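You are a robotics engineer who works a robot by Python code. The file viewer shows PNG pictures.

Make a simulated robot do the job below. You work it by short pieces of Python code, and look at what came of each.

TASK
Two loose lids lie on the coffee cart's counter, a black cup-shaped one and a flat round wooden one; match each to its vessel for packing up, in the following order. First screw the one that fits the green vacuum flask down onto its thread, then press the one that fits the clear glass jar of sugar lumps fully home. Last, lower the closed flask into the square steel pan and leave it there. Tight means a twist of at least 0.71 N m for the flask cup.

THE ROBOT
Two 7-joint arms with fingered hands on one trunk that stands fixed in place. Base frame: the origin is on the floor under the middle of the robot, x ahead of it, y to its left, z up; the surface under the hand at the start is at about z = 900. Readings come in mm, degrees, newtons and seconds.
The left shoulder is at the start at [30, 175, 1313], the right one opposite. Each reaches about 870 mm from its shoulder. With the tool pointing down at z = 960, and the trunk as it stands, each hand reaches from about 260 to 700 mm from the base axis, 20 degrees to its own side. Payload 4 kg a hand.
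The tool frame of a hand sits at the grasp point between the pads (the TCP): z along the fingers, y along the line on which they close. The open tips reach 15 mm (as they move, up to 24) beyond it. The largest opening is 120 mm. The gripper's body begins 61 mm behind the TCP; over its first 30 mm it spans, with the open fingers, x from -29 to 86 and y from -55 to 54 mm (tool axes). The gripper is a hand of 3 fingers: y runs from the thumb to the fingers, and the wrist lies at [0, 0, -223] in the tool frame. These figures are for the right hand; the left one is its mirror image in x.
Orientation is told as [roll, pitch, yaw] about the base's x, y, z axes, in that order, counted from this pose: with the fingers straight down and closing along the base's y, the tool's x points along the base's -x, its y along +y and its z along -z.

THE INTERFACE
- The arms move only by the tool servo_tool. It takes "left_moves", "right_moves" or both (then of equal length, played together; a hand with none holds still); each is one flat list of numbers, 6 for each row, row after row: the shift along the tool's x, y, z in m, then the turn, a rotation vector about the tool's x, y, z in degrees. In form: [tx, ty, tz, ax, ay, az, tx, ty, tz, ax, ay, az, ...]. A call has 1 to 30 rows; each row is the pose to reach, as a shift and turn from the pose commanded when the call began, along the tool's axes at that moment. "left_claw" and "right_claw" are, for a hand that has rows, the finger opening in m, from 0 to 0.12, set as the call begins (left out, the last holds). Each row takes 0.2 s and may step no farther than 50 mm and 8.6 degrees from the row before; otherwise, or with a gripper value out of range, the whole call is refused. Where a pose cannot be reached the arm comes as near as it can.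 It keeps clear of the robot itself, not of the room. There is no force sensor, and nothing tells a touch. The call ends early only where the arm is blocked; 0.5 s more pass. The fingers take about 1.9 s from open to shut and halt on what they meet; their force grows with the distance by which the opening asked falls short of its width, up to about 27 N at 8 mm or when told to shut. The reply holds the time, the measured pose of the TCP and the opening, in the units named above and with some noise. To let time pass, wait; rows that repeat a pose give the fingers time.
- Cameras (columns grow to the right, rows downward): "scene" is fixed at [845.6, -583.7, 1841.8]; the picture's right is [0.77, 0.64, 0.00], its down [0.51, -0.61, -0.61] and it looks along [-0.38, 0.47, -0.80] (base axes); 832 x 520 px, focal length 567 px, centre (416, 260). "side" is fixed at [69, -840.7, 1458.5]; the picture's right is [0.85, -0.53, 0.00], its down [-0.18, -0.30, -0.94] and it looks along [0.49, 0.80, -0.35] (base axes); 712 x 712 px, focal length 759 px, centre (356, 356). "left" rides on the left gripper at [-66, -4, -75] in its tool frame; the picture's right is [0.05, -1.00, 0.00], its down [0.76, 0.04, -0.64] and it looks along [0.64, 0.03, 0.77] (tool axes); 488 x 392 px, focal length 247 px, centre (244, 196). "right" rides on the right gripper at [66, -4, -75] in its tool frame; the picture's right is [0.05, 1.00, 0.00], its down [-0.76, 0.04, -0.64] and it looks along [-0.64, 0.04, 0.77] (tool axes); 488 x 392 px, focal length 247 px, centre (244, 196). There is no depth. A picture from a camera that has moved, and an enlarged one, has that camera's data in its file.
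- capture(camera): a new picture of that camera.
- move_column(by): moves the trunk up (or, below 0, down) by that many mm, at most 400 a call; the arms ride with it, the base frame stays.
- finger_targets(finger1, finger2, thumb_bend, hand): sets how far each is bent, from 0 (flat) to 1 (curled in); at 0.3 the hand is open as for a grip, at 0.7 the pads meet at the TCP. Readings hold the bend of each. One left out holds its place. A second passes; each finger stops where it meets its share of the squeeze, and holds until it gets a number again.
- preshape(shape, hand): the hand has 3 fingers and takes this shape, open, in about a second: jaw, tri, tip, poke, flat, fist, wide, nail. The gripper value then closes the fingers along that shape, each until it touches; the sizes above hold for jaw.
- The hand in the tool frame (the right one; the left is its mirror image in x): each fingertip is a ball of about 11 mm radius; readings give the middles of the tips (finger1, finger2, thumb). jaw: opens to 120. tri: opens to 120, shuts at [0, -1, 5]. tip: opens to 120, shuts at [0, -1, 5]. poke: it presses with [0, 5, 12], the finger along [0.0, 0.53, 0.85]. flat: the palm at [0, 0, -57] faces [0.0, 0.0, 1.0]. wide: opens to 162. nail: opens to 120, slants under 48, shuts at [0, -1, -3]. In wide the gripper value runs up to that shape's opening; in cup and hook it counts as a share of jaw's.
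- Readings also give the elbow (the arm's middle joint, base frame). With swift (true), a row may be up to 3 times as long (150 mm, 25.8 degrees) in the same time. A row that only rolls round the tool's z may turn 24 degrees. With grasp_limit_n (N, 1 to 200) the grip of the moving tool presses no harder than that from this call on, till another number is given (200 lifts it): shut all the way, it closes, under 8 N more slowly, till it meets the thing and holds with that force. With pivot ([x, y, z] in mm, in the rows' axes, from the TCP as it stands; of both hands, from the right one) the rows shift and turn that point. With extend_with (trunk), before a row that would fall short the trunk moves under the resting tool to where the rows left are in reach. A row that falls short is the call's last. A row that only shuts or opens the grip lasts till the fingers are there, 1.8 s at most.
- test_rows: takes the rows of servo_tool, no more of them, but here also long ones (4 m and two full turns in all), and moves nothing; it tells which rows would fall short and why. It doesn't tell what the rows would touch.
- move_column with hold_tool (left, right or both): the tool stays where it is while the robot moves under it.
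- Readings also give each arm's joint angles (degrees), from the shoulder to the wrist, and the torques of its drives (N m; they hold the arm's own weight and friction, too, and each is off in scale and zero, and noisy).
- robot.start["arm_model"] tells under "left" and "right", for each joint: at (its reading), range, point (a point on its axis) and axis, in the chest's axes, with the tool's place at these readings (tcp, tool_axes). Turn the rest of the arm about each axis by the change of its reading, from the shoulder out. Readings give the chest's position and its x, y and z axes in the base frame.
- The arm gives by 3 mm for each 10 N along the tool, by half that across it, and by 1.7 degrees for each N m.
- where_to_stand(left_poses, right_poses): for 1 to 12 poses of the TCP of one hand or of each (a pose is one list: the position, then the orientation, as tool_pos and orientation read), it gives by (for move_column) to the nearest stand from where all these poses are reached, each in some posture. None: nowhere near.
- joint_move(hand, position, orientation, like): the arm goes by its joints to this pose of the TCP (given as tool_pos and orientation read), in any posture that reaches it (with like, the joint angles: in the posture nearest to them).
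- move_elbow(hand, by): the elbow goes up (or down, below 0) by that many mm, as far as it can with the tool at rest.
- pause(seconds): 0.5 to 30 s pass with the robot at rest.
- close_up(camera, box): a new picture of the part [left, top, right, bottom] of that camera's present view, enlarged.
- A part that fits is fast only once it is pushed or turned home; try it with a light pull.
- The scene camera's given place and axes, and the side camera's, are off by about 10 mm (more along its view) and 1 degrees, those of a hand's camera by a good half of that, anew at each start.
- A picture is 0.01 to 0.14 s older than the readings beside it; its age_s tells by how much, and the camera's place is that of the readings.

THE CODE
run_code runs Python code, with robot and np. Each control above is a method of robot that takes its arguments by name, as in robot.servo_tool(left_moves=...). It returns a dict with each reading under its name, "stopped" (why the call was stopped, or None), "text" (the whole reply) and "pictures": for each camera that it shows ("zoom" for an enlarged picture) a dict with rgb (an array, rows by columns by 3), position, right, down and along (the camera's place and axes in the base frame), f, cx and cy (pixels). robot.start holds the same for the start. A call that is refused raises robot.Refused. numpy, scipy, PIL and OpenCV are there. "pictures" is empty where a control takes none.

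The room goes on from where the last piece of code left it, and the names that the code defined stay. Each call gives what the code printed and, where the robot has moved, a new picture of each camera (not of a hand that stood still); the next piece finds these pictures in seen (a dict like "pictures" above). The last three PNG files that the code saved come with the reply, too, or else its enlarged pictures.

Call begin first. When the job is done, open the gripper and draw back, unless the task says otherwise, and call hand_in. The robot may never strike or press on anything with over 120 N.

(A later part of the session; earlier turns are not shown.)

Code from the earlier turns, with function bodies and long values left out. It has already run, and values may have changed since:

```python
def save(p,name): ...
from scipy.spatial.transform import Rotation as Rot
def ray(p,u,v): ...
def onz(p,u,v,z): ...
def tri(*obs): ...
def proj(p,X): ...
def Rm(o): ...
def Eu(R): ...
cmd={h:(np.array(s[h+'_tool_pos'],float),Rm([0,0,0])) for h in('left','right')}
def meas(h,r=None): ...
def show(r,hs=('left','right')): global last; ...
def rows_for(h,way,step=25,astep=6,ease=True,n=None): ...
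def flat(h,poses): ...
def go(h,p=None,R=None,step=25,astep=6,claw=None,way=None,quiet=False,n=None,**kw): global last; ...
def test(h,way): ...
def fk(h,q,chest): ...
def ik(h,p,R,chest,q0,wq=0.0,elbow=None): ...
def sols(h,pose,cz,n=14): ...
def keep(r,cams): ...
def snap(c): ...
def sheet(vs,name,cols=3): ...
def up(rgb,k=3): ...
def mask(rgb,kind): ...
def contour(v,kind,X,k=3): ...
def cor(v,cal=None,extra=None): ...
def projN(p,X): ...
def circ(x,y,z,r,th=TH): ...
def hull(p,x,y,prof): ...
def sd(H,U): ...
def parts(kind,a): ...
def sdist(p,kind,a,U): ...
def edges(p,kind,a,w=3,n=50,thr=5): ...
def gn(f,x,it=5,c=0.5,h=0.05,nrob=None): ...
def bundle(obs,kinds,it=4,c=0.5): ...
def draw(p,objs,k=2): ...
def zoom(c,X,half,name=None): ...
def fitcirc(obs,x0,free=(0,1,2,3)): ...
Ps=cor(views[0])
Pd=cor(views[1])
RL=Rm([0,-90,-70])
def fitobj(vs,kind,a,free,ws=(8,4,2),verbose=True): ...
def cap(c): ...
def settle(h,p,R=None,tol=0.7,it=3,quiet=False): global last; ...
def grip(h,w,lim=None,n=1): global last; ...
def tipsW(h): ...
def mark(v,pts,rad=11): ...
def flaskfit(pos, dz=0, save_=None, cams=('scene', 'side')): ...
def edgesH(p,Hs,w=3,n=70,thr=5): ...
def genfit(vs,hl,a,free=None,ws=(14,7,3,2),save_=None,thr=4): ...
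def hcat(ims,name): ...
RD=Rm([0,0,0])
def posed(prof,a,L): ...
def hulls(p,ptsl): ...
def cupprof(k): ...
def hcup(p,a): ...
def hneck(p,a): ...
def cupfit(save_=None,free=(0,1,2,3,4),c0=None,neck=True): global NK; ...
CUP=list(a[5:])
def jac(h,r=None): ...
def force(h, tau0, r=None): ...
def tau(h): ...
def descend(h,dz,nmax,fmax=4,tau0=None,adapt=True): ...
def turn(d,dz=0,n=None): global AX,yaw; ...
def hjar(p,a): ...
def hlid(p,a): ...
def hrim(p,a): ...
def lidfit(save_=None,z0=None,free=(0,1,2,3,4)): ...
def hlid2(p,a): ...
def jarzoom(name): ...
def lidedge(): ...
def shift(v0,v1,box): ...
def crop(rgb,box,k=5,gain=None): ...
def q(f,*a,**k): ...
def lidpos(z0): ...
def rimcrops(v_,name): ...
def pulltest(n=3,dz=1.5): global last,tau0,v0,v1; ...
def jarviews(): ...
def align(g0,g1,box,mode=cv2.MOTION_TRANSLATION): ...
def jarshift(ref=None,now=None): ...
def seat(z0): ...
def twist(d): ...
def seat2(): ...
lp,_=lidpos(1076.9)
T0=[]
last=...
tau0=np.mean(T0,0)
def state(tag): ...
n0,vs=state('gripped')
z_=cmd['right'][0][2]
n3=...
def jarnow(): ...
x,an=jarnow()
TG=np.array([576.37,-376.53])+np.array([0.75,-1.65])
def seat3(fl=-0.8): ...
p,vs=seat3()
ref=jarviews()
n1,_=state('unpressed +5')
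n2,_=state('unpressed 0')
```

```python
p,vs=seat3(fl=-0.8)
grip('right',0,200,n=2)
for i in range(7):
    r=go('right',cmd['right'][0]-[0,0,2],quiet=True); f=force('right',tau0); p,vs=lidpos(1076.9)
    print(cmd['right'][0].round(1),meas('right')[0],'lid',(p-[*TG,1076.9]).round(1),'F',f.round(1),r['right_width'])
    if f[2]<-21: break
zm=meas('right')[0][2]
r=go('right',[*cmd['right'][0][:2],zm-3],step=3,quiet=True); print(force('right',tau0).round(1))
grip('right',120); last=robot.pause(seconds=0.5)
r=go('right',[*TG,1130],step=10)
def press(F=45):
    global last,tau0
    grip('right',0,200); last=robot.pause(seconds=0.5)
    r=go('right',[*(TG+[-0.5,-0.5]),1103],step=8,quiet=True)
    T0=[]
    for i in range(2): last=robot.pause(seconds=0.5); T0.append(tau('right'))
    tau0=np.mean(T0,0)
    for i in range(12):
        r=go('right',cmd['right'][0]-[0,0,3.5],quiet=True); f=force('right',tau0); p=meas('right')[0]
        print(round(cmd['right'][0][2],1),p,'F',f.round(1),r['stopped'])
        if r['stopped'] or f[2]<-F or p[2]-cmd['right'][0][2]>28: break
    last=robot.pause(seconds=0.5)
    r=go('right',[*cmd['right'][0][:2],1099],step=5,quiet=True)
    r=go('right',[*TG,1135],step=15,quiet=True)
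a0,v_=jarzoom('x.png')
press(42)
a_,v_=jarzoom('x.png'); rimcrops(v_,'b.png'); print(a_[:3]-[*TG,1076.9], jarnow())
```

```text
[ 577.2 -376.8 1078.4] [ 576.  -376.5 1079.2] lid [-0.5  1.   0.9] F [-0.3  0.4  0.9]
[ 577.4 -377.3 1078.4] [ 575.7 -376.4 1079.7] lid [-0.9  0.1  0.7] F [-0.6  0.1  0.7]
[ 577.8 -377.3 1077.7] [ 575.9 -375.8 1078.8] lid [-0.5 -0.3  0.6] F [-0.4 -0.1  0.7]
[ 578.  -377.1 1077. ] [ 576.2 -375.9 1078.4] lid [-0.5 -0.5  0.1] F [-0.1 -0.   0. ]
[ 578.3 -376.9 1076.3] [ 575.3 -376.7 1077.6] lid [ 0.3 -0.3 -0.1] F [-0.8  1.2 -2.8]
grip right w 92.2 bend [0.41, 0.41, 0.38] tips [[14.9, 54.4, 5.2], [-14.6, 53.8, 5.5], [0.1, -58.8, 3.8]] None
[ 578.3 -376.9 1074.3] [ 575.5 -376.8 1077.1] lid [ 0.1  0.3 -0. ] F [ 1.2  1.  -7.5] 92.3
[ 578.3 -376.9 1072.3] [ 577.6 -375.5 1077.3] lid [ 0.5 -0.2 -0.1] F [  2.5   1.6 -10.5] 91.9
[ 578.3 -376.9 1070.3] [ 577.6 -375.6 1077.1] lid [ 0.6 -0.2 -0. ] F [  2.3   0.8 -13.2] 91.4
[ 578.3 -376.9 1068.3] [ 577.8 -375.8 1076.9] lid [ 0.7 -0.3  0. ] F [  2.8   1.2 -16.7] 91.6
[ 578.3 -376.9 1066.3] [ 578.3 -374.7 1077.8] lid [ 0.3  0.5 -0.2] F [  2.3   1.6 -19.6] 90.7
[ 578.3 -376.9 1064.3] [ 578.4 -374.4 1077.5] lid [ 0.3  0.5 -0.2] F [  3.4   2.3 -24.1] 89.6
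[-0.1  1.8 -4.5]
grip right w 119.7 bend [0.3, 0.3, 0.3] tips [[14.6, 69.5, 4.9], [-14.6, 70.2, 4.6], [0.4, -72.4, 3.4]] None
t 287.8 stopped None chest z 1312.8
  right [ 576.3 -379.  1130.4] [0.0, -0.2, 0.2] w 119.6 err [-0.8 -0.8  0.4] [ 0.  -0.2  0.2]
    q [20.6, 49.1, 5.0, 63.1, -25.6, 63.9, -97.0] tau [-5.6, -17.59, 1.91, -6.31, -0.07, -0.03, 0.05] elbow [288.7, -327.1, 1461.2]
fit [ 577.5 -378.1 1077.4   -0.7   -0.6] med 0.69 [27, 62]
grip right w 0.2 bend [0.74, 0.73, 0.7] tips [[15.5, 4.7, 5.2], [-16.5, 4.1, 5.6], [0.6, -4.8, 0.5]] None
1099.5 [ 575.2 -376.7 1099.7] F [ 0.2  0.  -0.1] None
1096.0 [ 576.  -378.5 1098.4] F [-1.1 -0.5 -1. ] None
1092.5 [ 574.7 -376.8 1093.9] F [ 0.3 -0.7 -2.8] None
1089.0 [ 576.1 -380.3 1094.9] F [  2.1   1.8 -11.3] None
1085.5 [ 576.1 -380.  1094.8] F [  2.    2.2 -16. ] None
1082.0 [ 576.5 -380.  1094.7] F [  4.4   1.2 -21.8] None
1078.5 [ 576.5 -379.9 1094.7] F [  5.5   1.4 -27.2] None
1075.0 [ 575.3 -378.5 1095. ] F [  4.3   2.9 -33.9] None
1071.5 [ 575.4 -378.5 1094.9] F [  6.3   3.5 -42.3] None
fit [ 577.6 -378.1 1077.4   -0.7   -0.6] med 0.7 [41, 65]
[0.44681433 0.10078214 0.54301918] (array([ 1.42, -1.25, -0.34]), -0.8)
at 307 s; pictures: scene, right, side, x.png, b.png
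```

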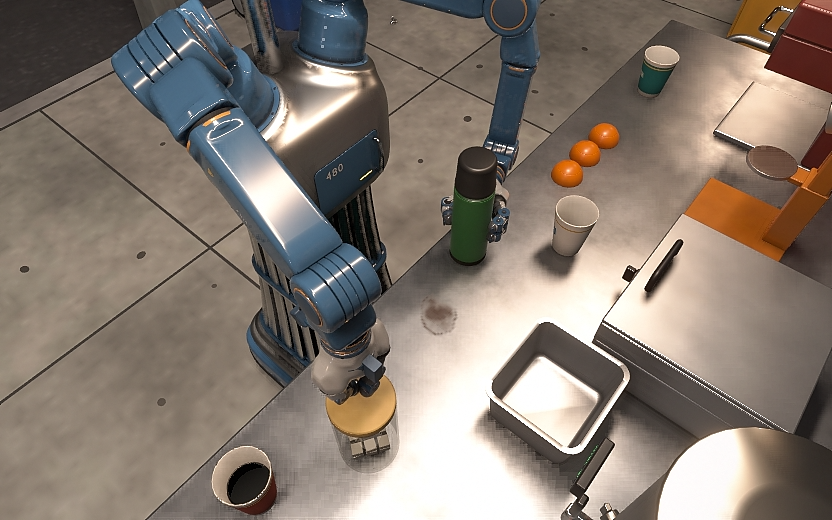

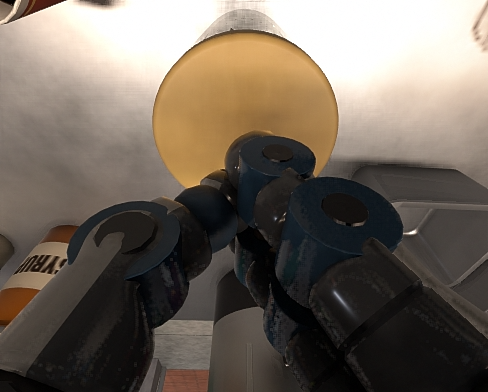

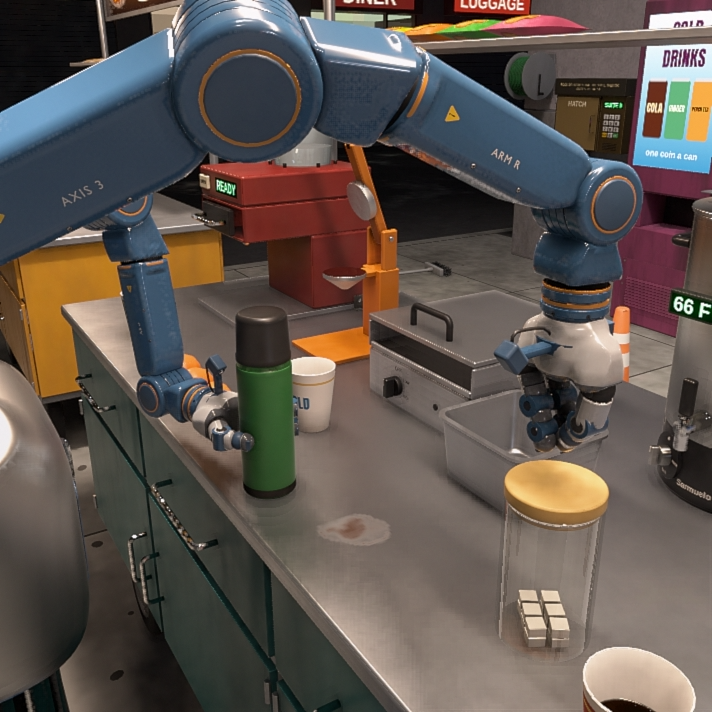

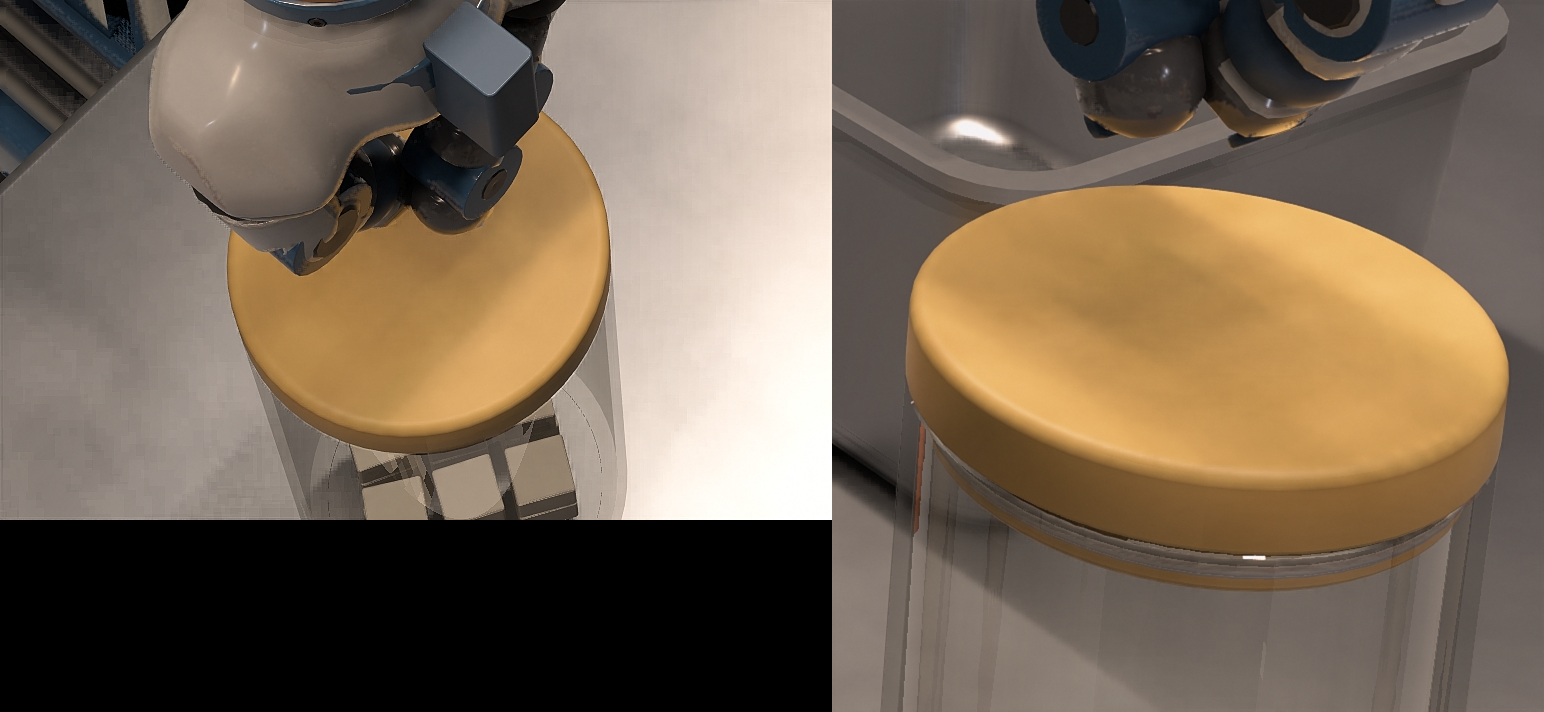

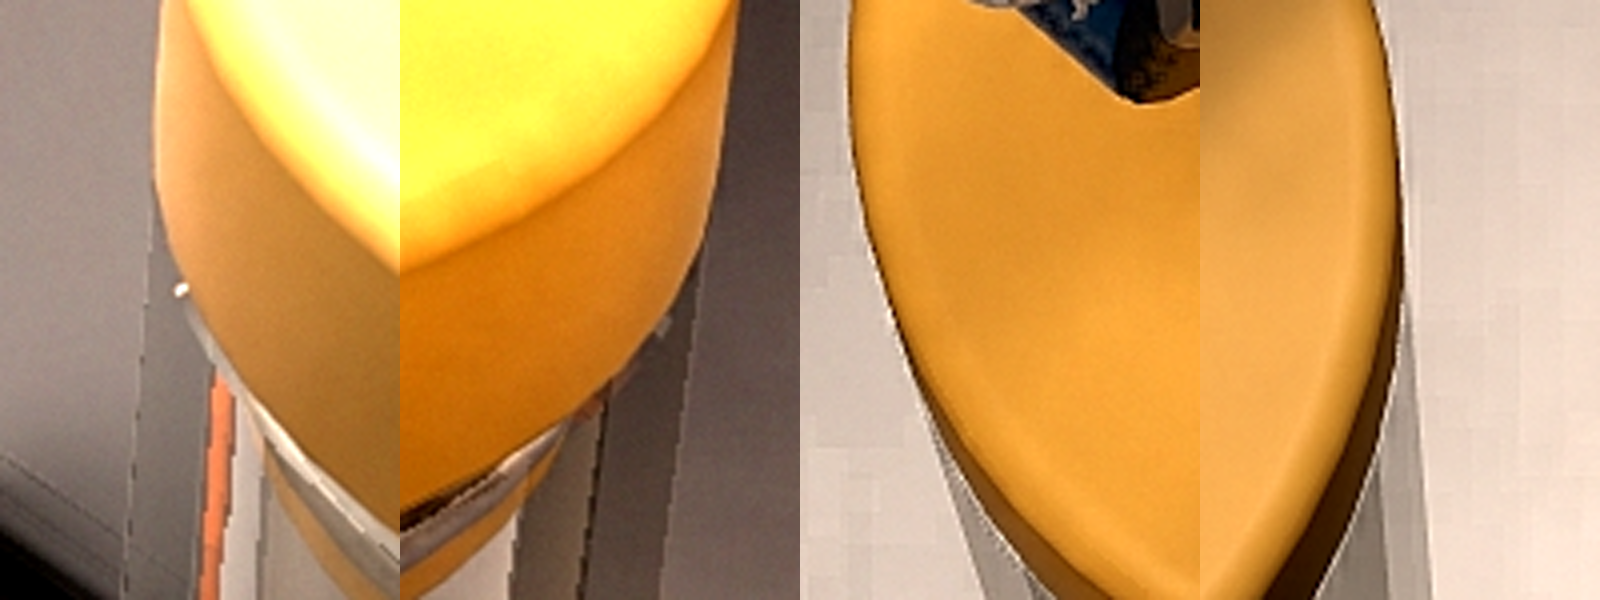

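```python
TG=np.array([577.6,-378.0])
grip('right',120); last=robot.pause(seconds=0.5)
r=go('right',[*(TG+[0,0.3]),1079],step=10)
T0=[]
for i in range(2): last=robot.pause(seconds=0.5); T0.append(tau('right'))
tau0=np.mean(T0,0); ref=jarviews()
grip('right',104); grip('right',0,5,n=2)
n0,vs=state('gripped')
r=go('right',cmd['right'][0]-[0,0,0.8],R=Rm([0,0,-4]),astep=2,quiet=True); n1,_=state('-4')
r=go('right',R=Rm([0,0,0]),astep=2,quiet=True); n2,_=state('0')
grip('right',120); last=robot.pause(seconds=0.5)
r=go('right',[*TG,1132],step=10,quiet=True)
a_,v_=jarzoom('x.png'); print(a_[:3]-[*TG,1076.9], jarnow())
hcat([n[0]['rgb'][300:520,280:620] for n in(ref,n1,n2)],'a.png')
```

```text
grip right w 118.5 bend [0.3, 0.3, 0.31] tips [[15.0, 67.3, 7.0], [-15.2, 67.3, 6.9], [-0.1, -71.9, 2.9]] None
t 312.5 stopped None chest z 1312.2
  right [ 576.6 -377.3 1080.5] [0.0, 0.0, 0.1] w 119.7 err [-1.   0.4  1.5] [0.  0.  0.1]
    q [21.7, 53.7, 4.3, 63.3, -26.3, 58.8, -96.4] tau [-5.1, -18.25, 1.57, -6.46, -0.1, -0.17, 0.06] elbow [298.2, -333.1, 1435.3]
grip right w 104.0 bend [0.36, 0.36, 0.36] tips [[15.0, 60.5, 6.0], [-15.0, 60.3, 5.1], [-0.7, -61.0, 4.2]] None
grip right w 94.6 bend [0.39, 0.38, 0.39] tips [[15.4, 57.7, 5.2], [-15.0, 57.5, 4.8], [0.0, -57.9, 3.2]] None
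gripped jar [ 0.26  0.14 -0.25] -0.1 F [-0.4  0.3 -1.4] t7 0.05 lid [-0.1 -0.1  0.6]
-4 jar [-0.98 -0.15  0.53] 3.4 F [-0.3  1.  -0.8] t7 0.21 lid [-0.4  0.6  0.4]
0 jar [0.14 1.34 0.11] 0.4 F [-0.4  0.7 -1.9] t7 0.05 lid [0.1 1.4 0.5]
grip right w 119.7 bend [0.3, 0.3, 0.3] tips [[14.8, 71.0, 4.4], [-14.7, 70.6, 5.1], [-0.1, -72.3, 2.9]] None
fit [ 577.9 -376.6 1077.4   -0.7   -0.5] med 0.73 [30, 65]
[0.27111957 1.39929282 0.47100857] (array([ 1.67,  0.04, -0.23]), -0.9)
at 321 s; pictures: scene, right, left, side, x.png, a.png
```

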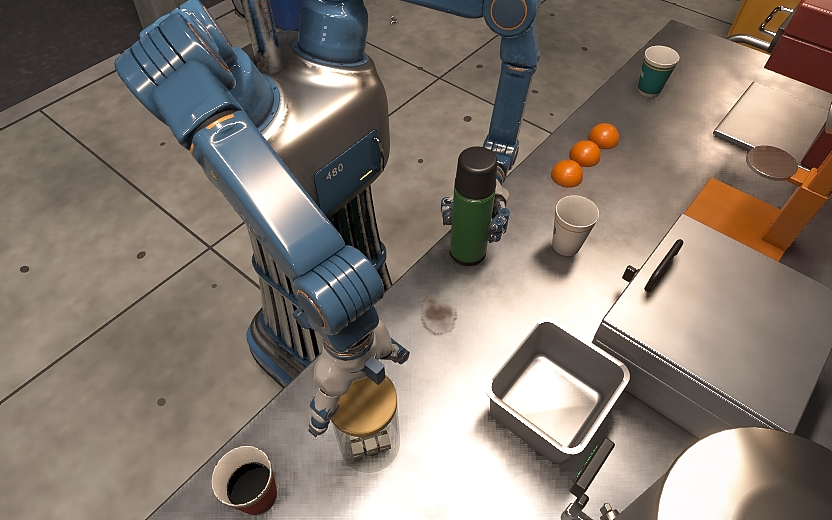

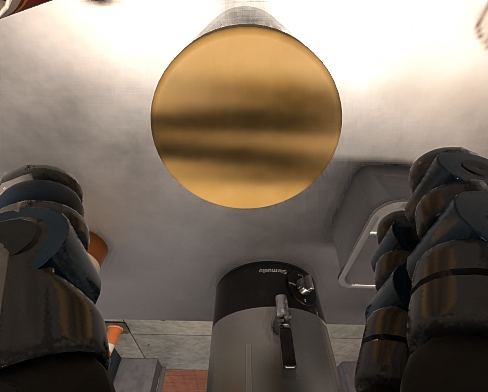

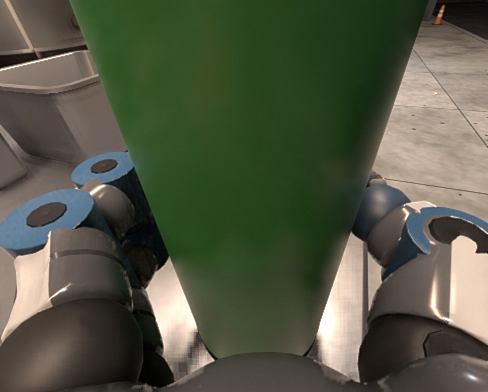

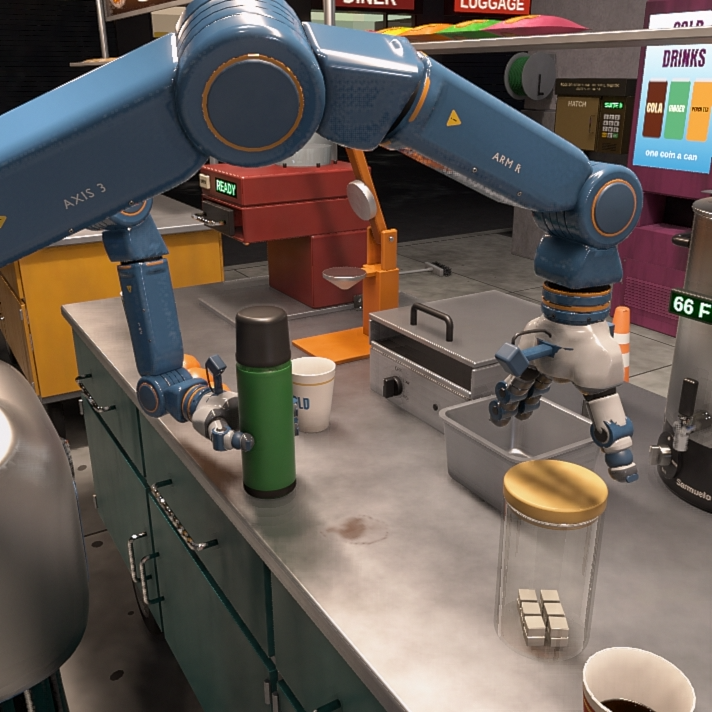

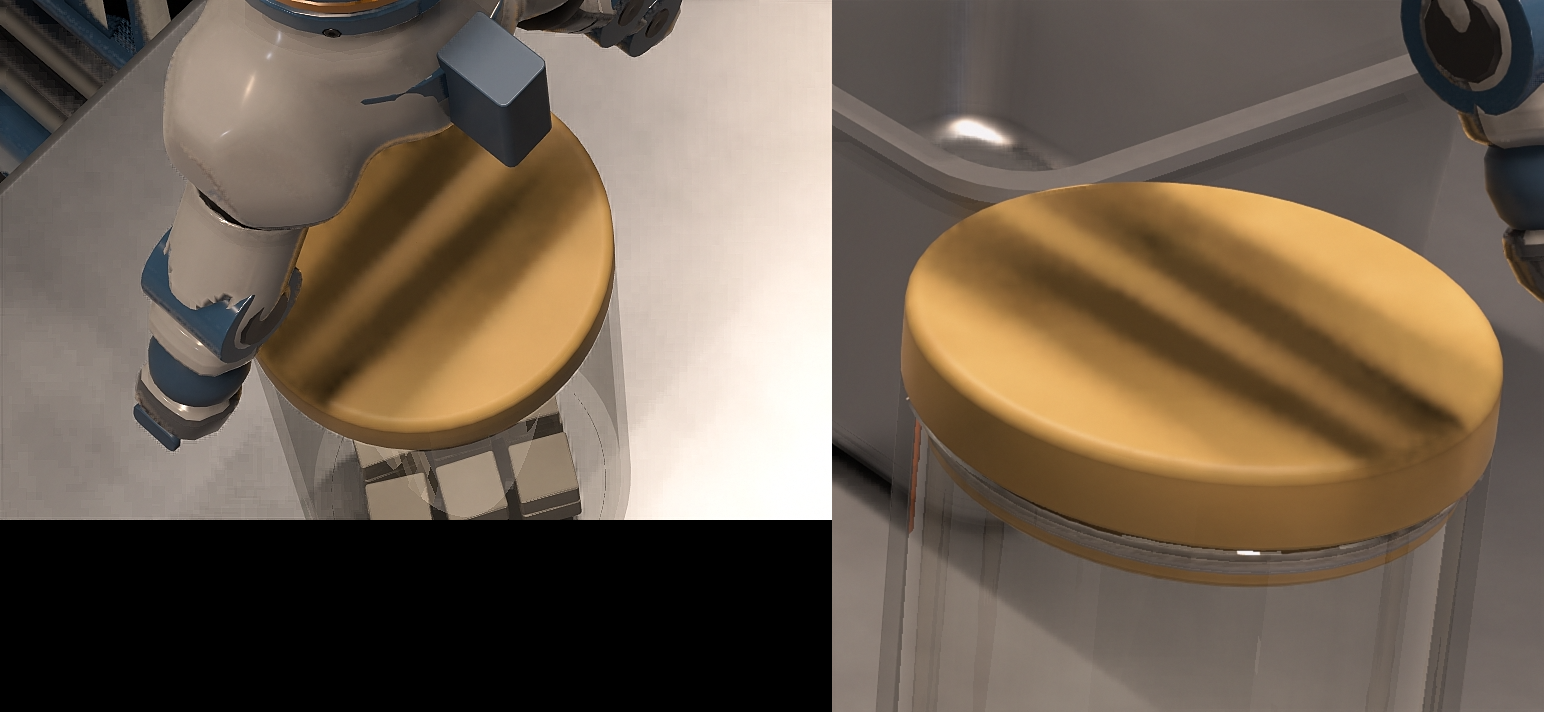

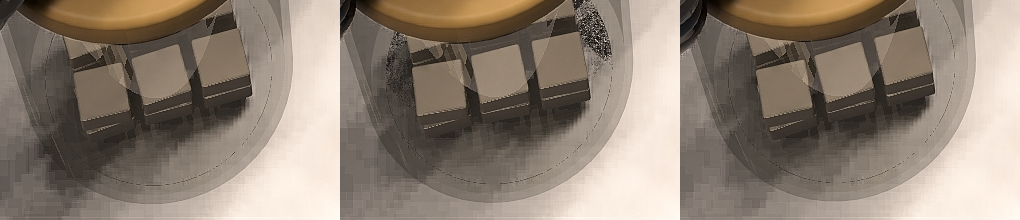

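```python
r=go('right',way=[([*TG,1220],RD),([450,-430,1350],RD)],step=22)
vs=[zoom('scene',[770,-132,970],85),zoom('side',[770,-132,965],105)]
def hpan(p,a):
    th=np.linspace(0,np.pi/2,7); pts=[]
    for k,(sx,sy) in enumerate([(1,1),(-1,1),(-1,-1),(1,-1)]):
        for t in th+k*np.pi/2: pts.append([sx*(a[3]-18)+18*np.cos(t),sy*(a[4]-18)+18*np.sin(t),0])
    pts=Rot.from_rotvec([0,0,np.radians(a[5])]).apply(np.array(pts))+a[:3]
    return hulls(p,[pts])
PAN=genfit(vs,hpan,[770,-132,998,87,95,-2],ws=(12,6,3),save_='a.png',thr=3)
```

```text
t 323.8 stopped None chest z 1312.2
  right [ 447.  -428.7 1348.9] [0.0, -0.1, 0.2] w 119.3 err [-3.   1.3 -1.1] [ 0.  -0.1  0.2]
    q [24.3, 17.7, 6.0, 74.7, -21.0, 81.5, -106.8] tau [-3.44, -12.7, 1.68, -6.88, -0.19, 0.04, 0.18] elbow [155.7, -330.3, 1583.0]
fit [ 772.2 -127.6  993.1   86.1   95.2   -0.4] med 0.49 [62, 62]
at 324 s; pictures: scene, right, side, a.png
```

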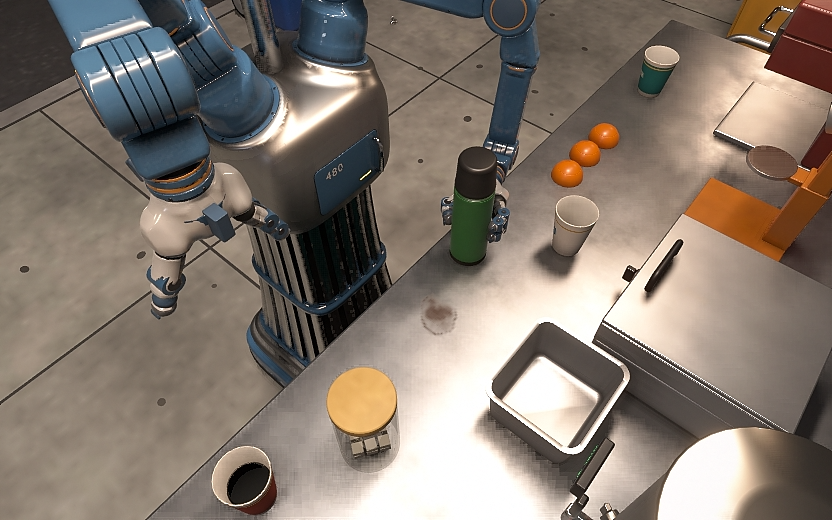

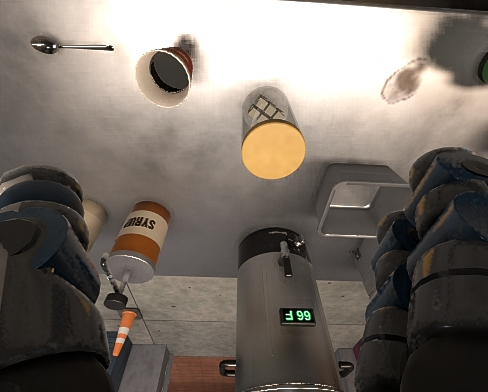

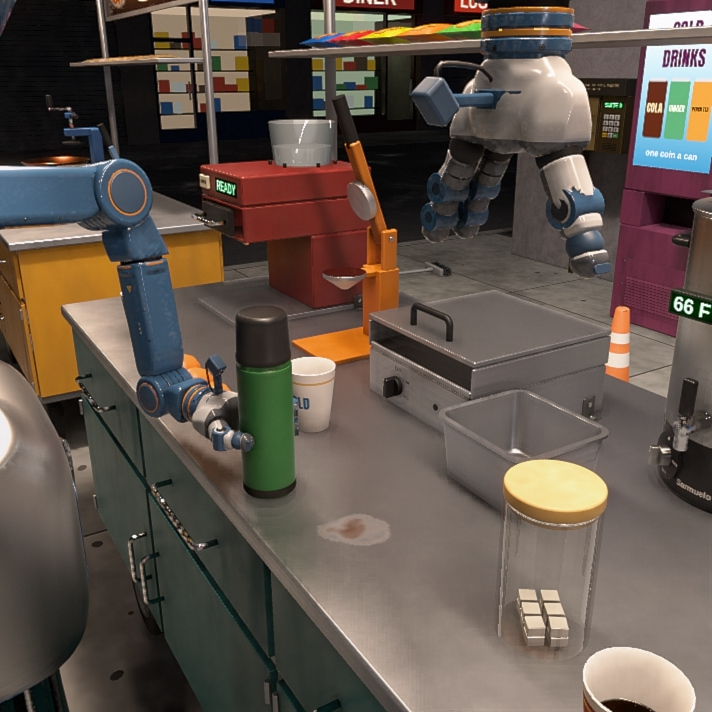

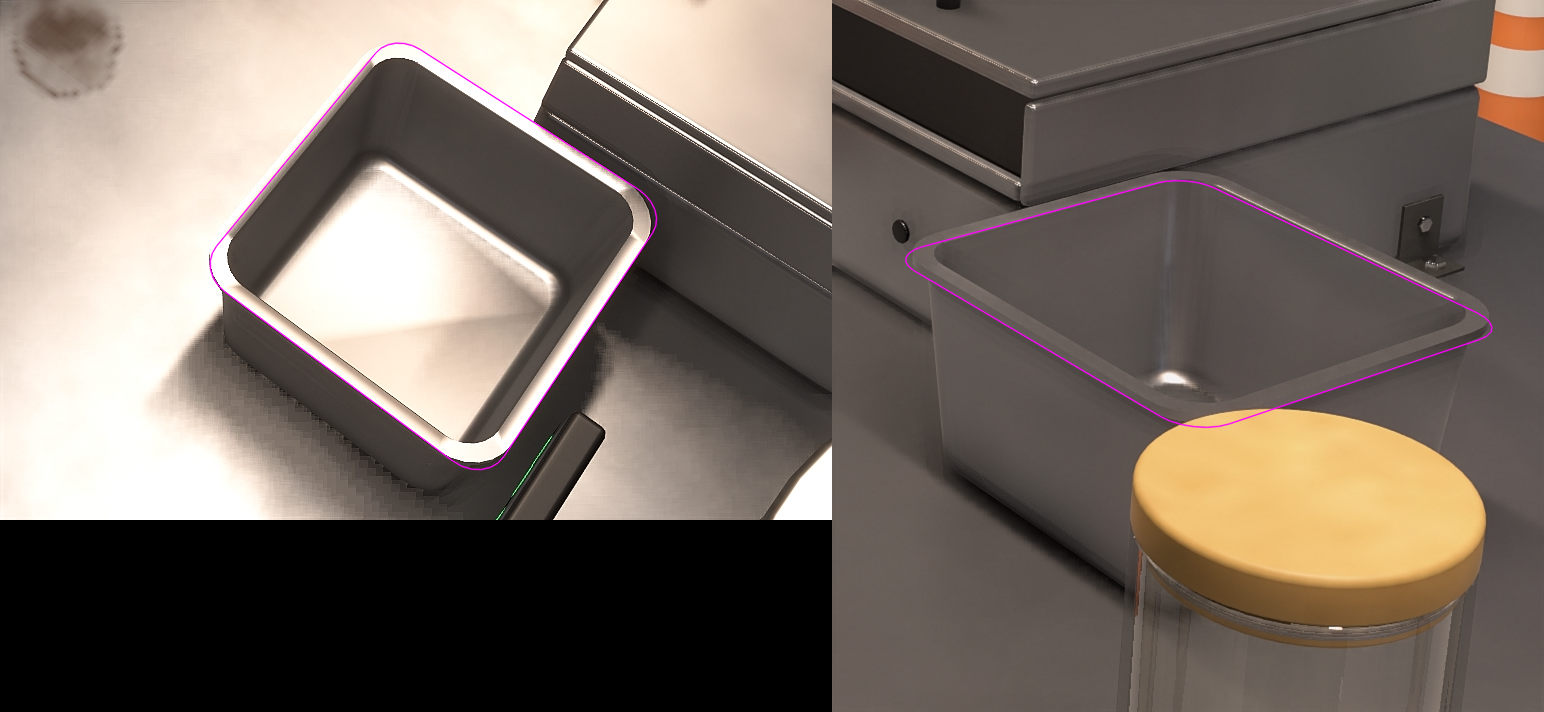

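```python
print('urn display',tri((Ps,594,466),(Pd,690,305)))
grip('left',110); last=robot.pause(seconds=0.5)
def hfl(p,a):
    prof=[[(12,36.6),(14,38.1),(192,38.1),(196,36)]]+[[(z+199.3,r) for z,r in pr] for pr in cupprof(CUP)]
    return hulls(p,posed(prof,a,57.3))
def flfit(c,save_=None,hs=(85,150)):
    vs=[zoom('scene',[c[0],c[1],c[2]+130],hs[0]),zoom('side',[c[0],c[1],c[2]+130],hs[1])]
    return genfit(vs,hfl,[*c,0,0],ws=(14,7,3,2),save_=save_)
fa=flfit([461.5,54.5,899.3])
r=go('left',[459.5,51,1057],step=12); settle('left',[459.5,51.5,1057],tol=1.2,it=2)
grip('left',86); grip('left',0,6); grip('left',0,200,n=4); show(last,('left',))
fa=flfit(fa[:3],'a.png')
```

```text
urn display (array([ 873.1, -297.2, 1193.1]), [2.0, 2.0])
grip left w 110.2 bend [0.34, 0.33, 0.33] tips [[-15.1, 65.2, 4.2], [15.5, 65.3, 4.3], [-0.6, -66.5, 2.6]] None
fit [461.5  54.2 899.6  -0.    0. ] med 0.46 [103, 101]
t 327.5 stopped None chest z 1312.3
  left [ 456.7   51.2 1058.9] [-63.3, -89.8, -6.7] w 110.5 err [-2.8  0.2  1.9] [0.02 0.2  0.  ]
    q [19.5, 68.1, -6.6, 106.5, 88.0, 77.4, -91.3] tau [-4.95, -13.95, 3.45, -0.84, 0.03, 1.28, 0.07] elbow [330.5, 310.1, 1360.5]
t 328.7 stopped None chest z 1312.2
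  left [ 459.5   51.5 1057.7] [-84.6, -89.9, 14.7] w 110.5 err [-1.  -0.1  2.1] [-0.03  0.1   0.1 ]
    q [19.6, 68.5, -6.6, 105.7, 87.9, 77.5, -91.0] tau [-4.45, -14.03, 3.52, -0.23, 0.04, 1.27, -0.02] elbow [334.4, 313.8, 1359.9]
   to target [0.  0.  0.7]
grip left w 88.8 bend [0.41, 0.41, 0.41] tips [[-15.5, 54.5, 4.8], [14.9, 54.4, 4.9], [0.5, -54.6, 4.1]] None
grip left w 67.9 bend [0.48, 0.47, 0.47] tips [[-15.3, 44.8, 5.2], [15.2, 45.5, 5.2], [-0.1, -45.8, 2.4]] None
grip left w 64.9 bend [0.48, 0.48, 0.48] tips [[-15.3, 44.8, 5.2], [14.3, 43.8, 5.1], [-0.5, -44.2, 2.8]] None
t 332.6 stopped None chest z 1312.2
  left [ 459.4   51.1 1057.9] [-88.0, -89.7, 18.1] w 64.9 err [-1.1 -0.5  2.3] [-0.09  0.29  0.1 ]
    q [19.6, 68.5, -6.6, 105.7, 87.9, 77.5, -91.0] tau [-4.19, -14.67, 3.06, -0.94, 0.16, 1.07, 0.07] elbow [334.4, 313.8, 1359.9]
fit [461.2  54.1 900.    0.    0.4] med 0.51 [99, 102]
at 333 s; pictures: scene, left, side, a.png
```

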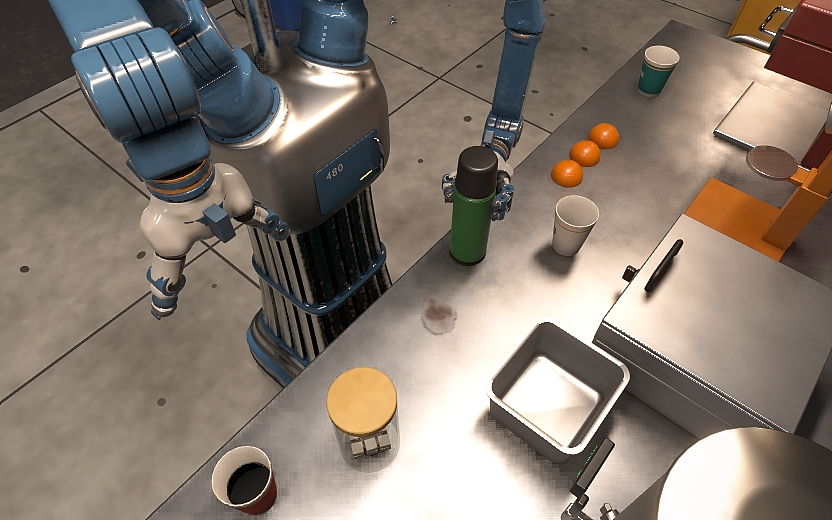

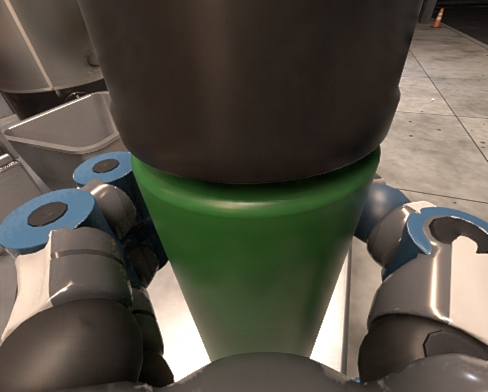

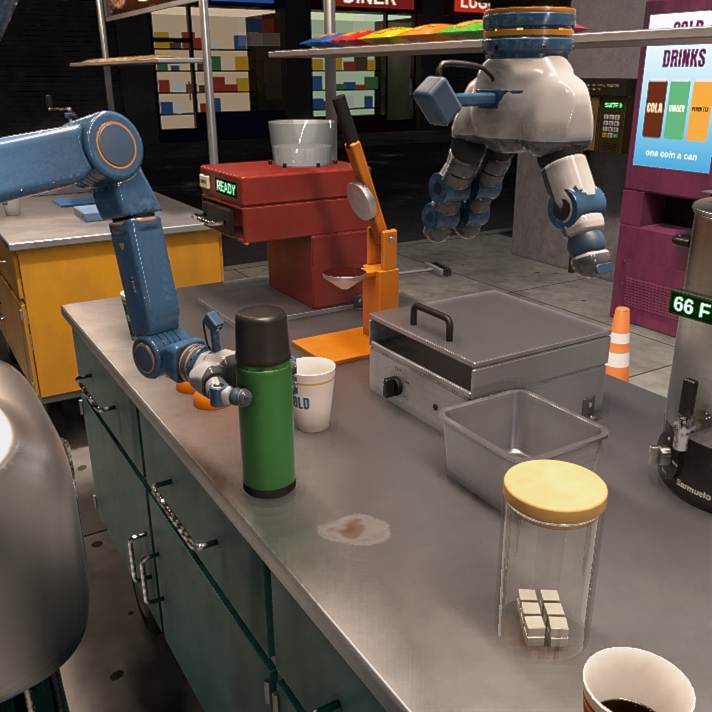

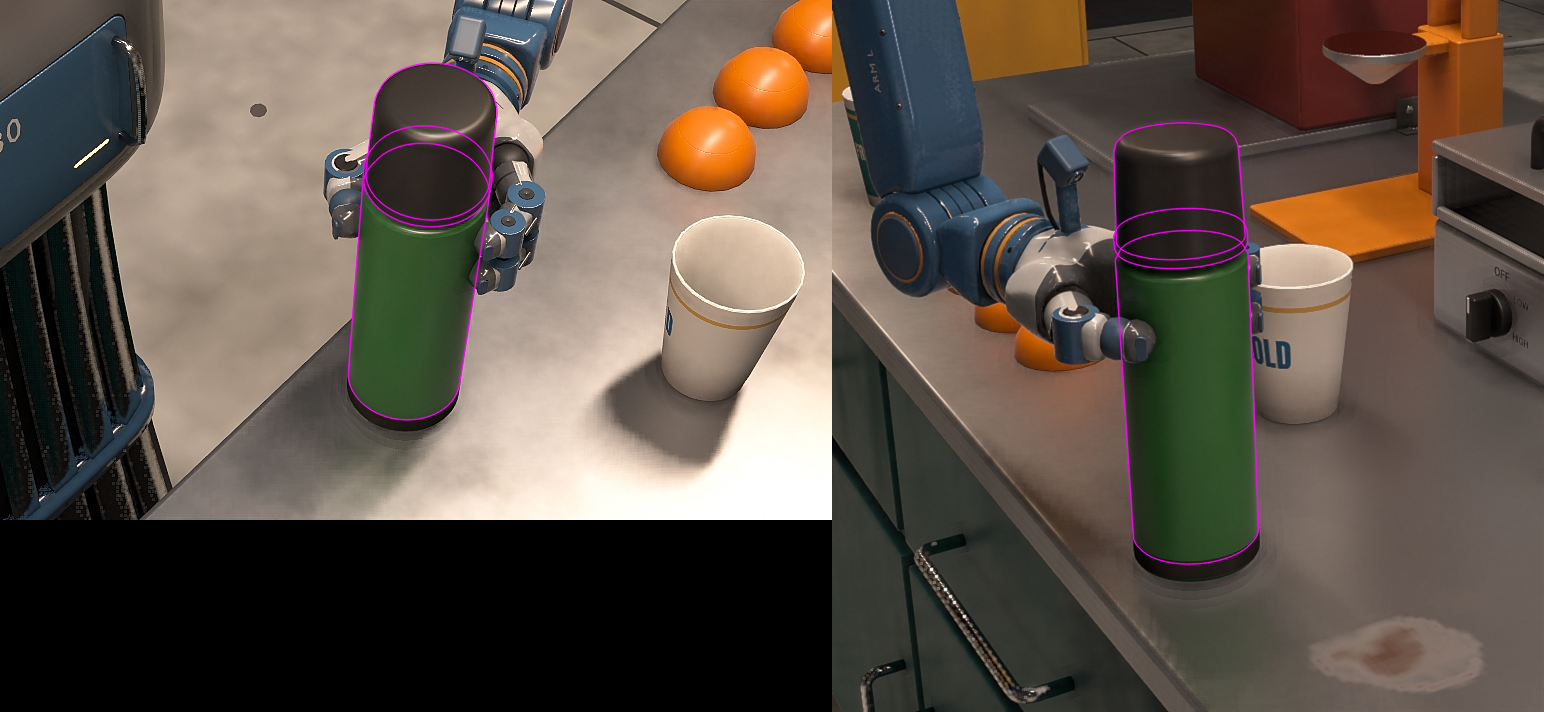

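```python
r=go('left',cmd['left'][0]+[0,0,25],step=6,quiet=True)
r=go('left',way=[([462,50,1212],RL),([560,-20,1212],Rm([0,-90,-48]))],step=15,astep=3)
r=robot.move_column(by=-120,hold_tool='left'); last=r
cmd['right']=(meas('right')[0],RD); show(r)
RP=Rm([0,-90,-30]); aP=RP[:,2]; PP=np.array([769,-131.])
test('left',[([*PP,1212],RP),([*PP,1058],RP),([*(PP-110*aP[:2]),1062],RP)])
```

```text
t 338.1 stopped None chest z 1312.6
  left [ 559.9  -20.5 1213.3] [98.1, -89.8, -146.3] w 64.9 err [-0.1 -0.5  1.3] [ 0.11 -0.17 -0.2 ]
    q [3.3, 49.8, 2.7, 117.4, 129.0, 65.4, -95.1] tau [-5.28, -16.58, 5.47, -3.18, -0.17, 2.15, 0.06] elbow [306.8, 252.4, 1483.0]
t 340.6 stopped None chest z 1196.4
  left [ 561.5  -20.5 1213.9] [91.5, -89.9, -139.7] w 64.9 err [ 1.5 -0.5  1.9] [ 0.06 -0.08 -0.2 ]
    q [-0.5, 32.2, 5.6, 120.2, 129.5, 53.6, -84.3] tau [-4.73, -13.73, 5.32, -5.27, 0.26, 2.17, 0.03] elbow [237.5, 260.8, 1443.2]
  right [ 449.  -430.4 1229. ] [0.0, 0.0, 0.1] w 119.3 err [0. 0. 0.] [0.  0.  0.1]
    q [24.5, 17.9, 6.3, 74.5, -21.2, 81.5, -106.7] tau [-4.06, -14.03, 2.09, -6.18, -0.13, -0.19, 0.17] elbow [158.5, -326.8, 1464.1]
every row is in reach
left fingertips at the last pose, as now bent (base frame): [[700.0, -41.0, 1078.0], [700.0, -41.0, 1048.0], [654.0, -116.0, 1063.0]]
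at 341 s; pictures: scene, right, left, side
```

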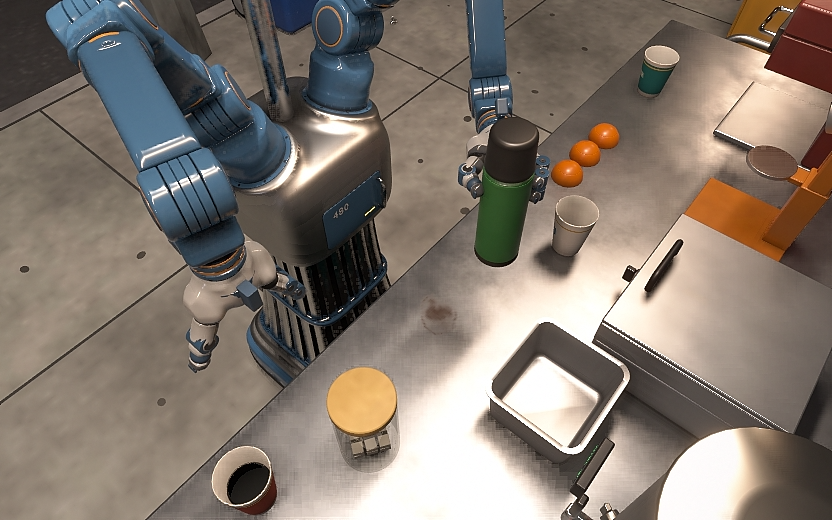

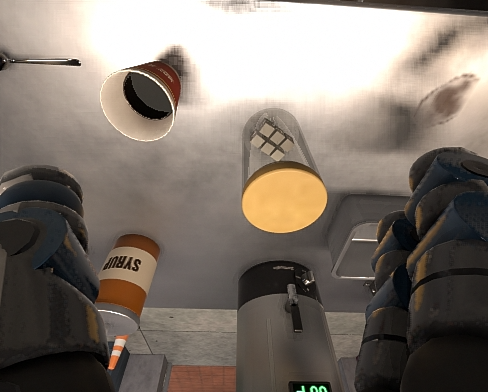

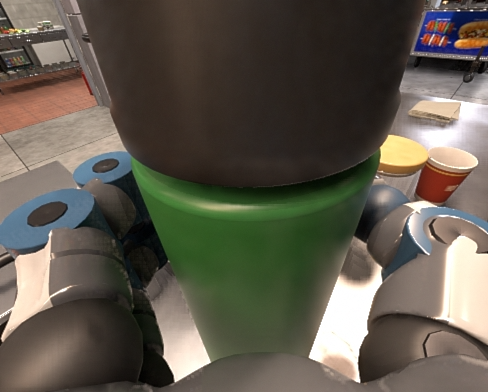

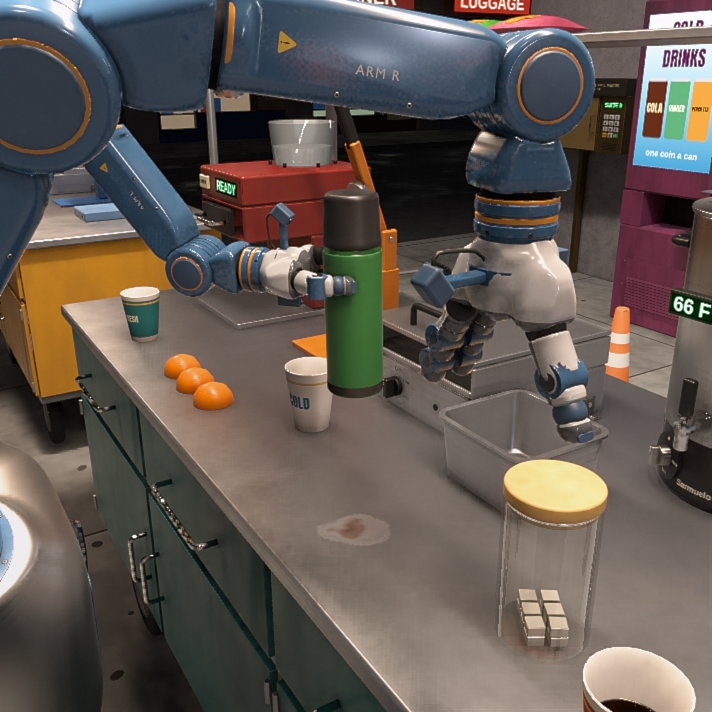

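```python
r=go('right',[350,-350,1230],step=20,quiet=True)
r=go('left',[*PP,1205],RP,step=13,astep=3)
last=robot.pause(seconds=0.5)
fa=flfit([PP[0],PP[1],1205-158],'a.png',hs=(105,140))
```

```text
t 346.8 stopped None chest z 1191.7
  left [ 768.2 -133.4 1205.6] [90.7, -89.8, -120.8] w 64.8 err [-0.8 -2.4  0.6] [ 0.17 -0.1  -0.1 ]
    q [-17.9, 64.4, 2.2, 64.7, 161.4, 30.1, -95.1] tau [-7.21, -22.12, 3.95, -7.79, 0.09, 2.16, -0.01] elbow [331.5, 122.1, 1331.2]
fit [ 772.7 -133.1 1050.5   -0.9    0.5] med 0.44 [93, 98]
at 347 s; pictures: scene, right, left, side, a.png
```

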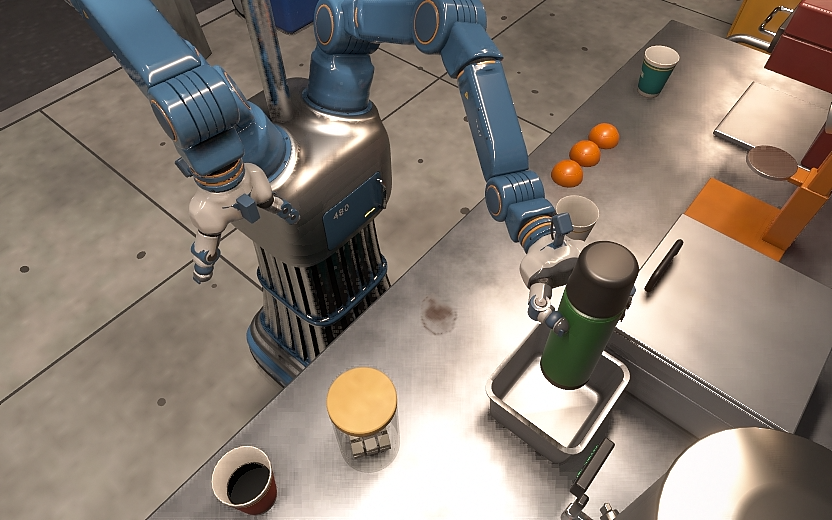

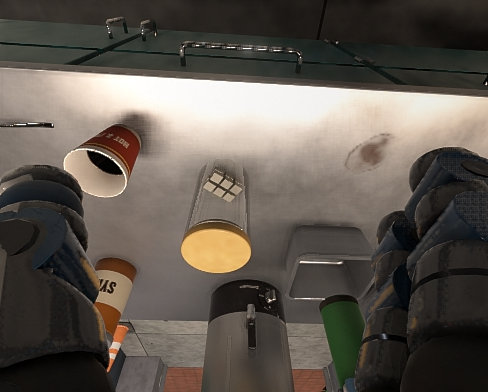

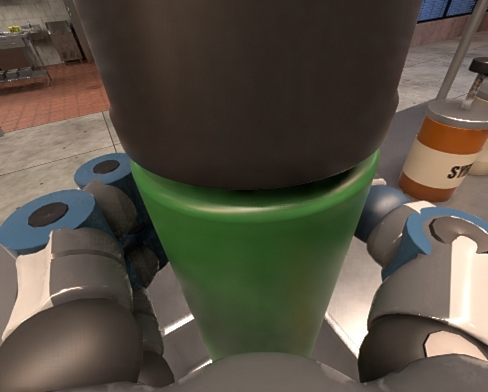

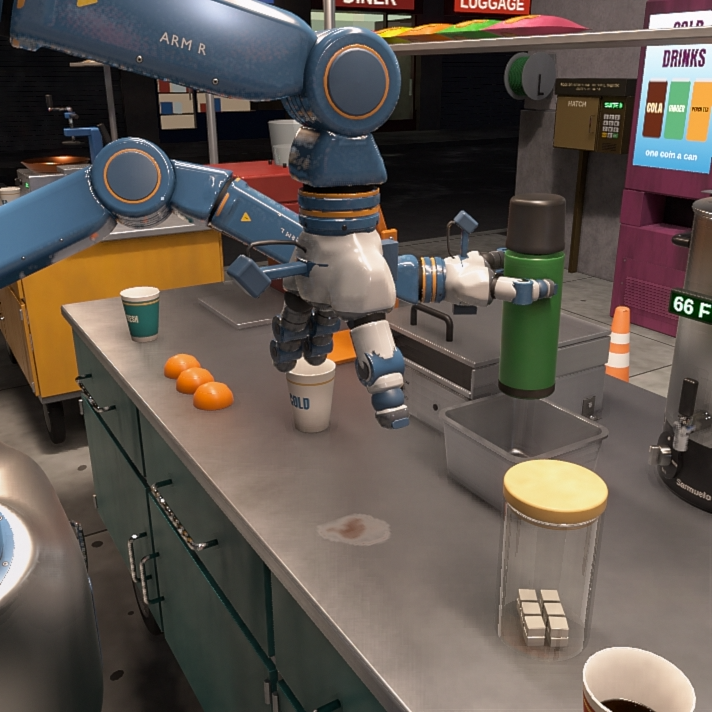

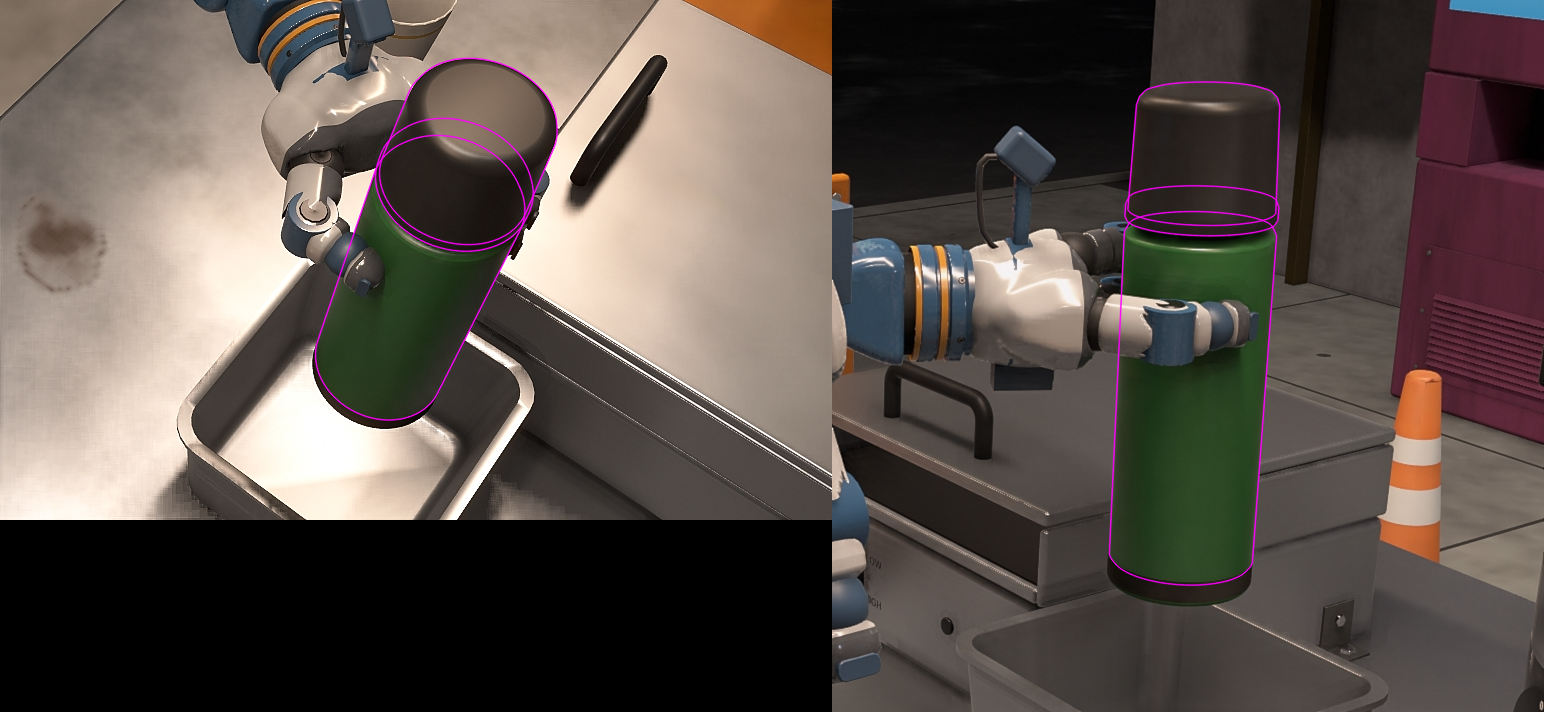

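```python
RP2=Rot.from_rotvec(np.radians([0.5,0.9,0])).as_matrix()@RP
test('left',[([*PP,1190],RP2),([*PP,1056],RP2)])
r=go('left',way=[([*PP,1190],RP2),([*PP,1080],RP2)],step=10)
last=robot.pause(seconds=0.5)
fa=flfit([770,-131,1080-155],'a.png',hs=(105,140))
```

```text
every row is in reach
left fingertips at the last pose, as now bent (base frame): [[795.0, -96.0, 1072.0], [795.0, -96.0, 1041.0], [749.0, -171.0, 1057.0]]
t 350.4 stopped None chest z 1191.7
  left [ 768.6 -133.4 1079.7] [9.8, -89.0, -39.8] w 64.8 err [-0.4 -2.4 -0.3] [ 0.14 -0.13 -0.  ]
    q [-14.9, 77.8, 0.3, 60.3, 158.9, 38.8, -93.9] tau [-7.25, -22.5, 3.9, -7.14, -0.06, 2.1, 0.06] elbow [351.2, 107.8, 1256.7]
fit [ 771.4 -131.   923.5   -0.2   -0.3] med 0.49 [90, 94]
at 351 s; pictures: scene, left, side, a.png
```

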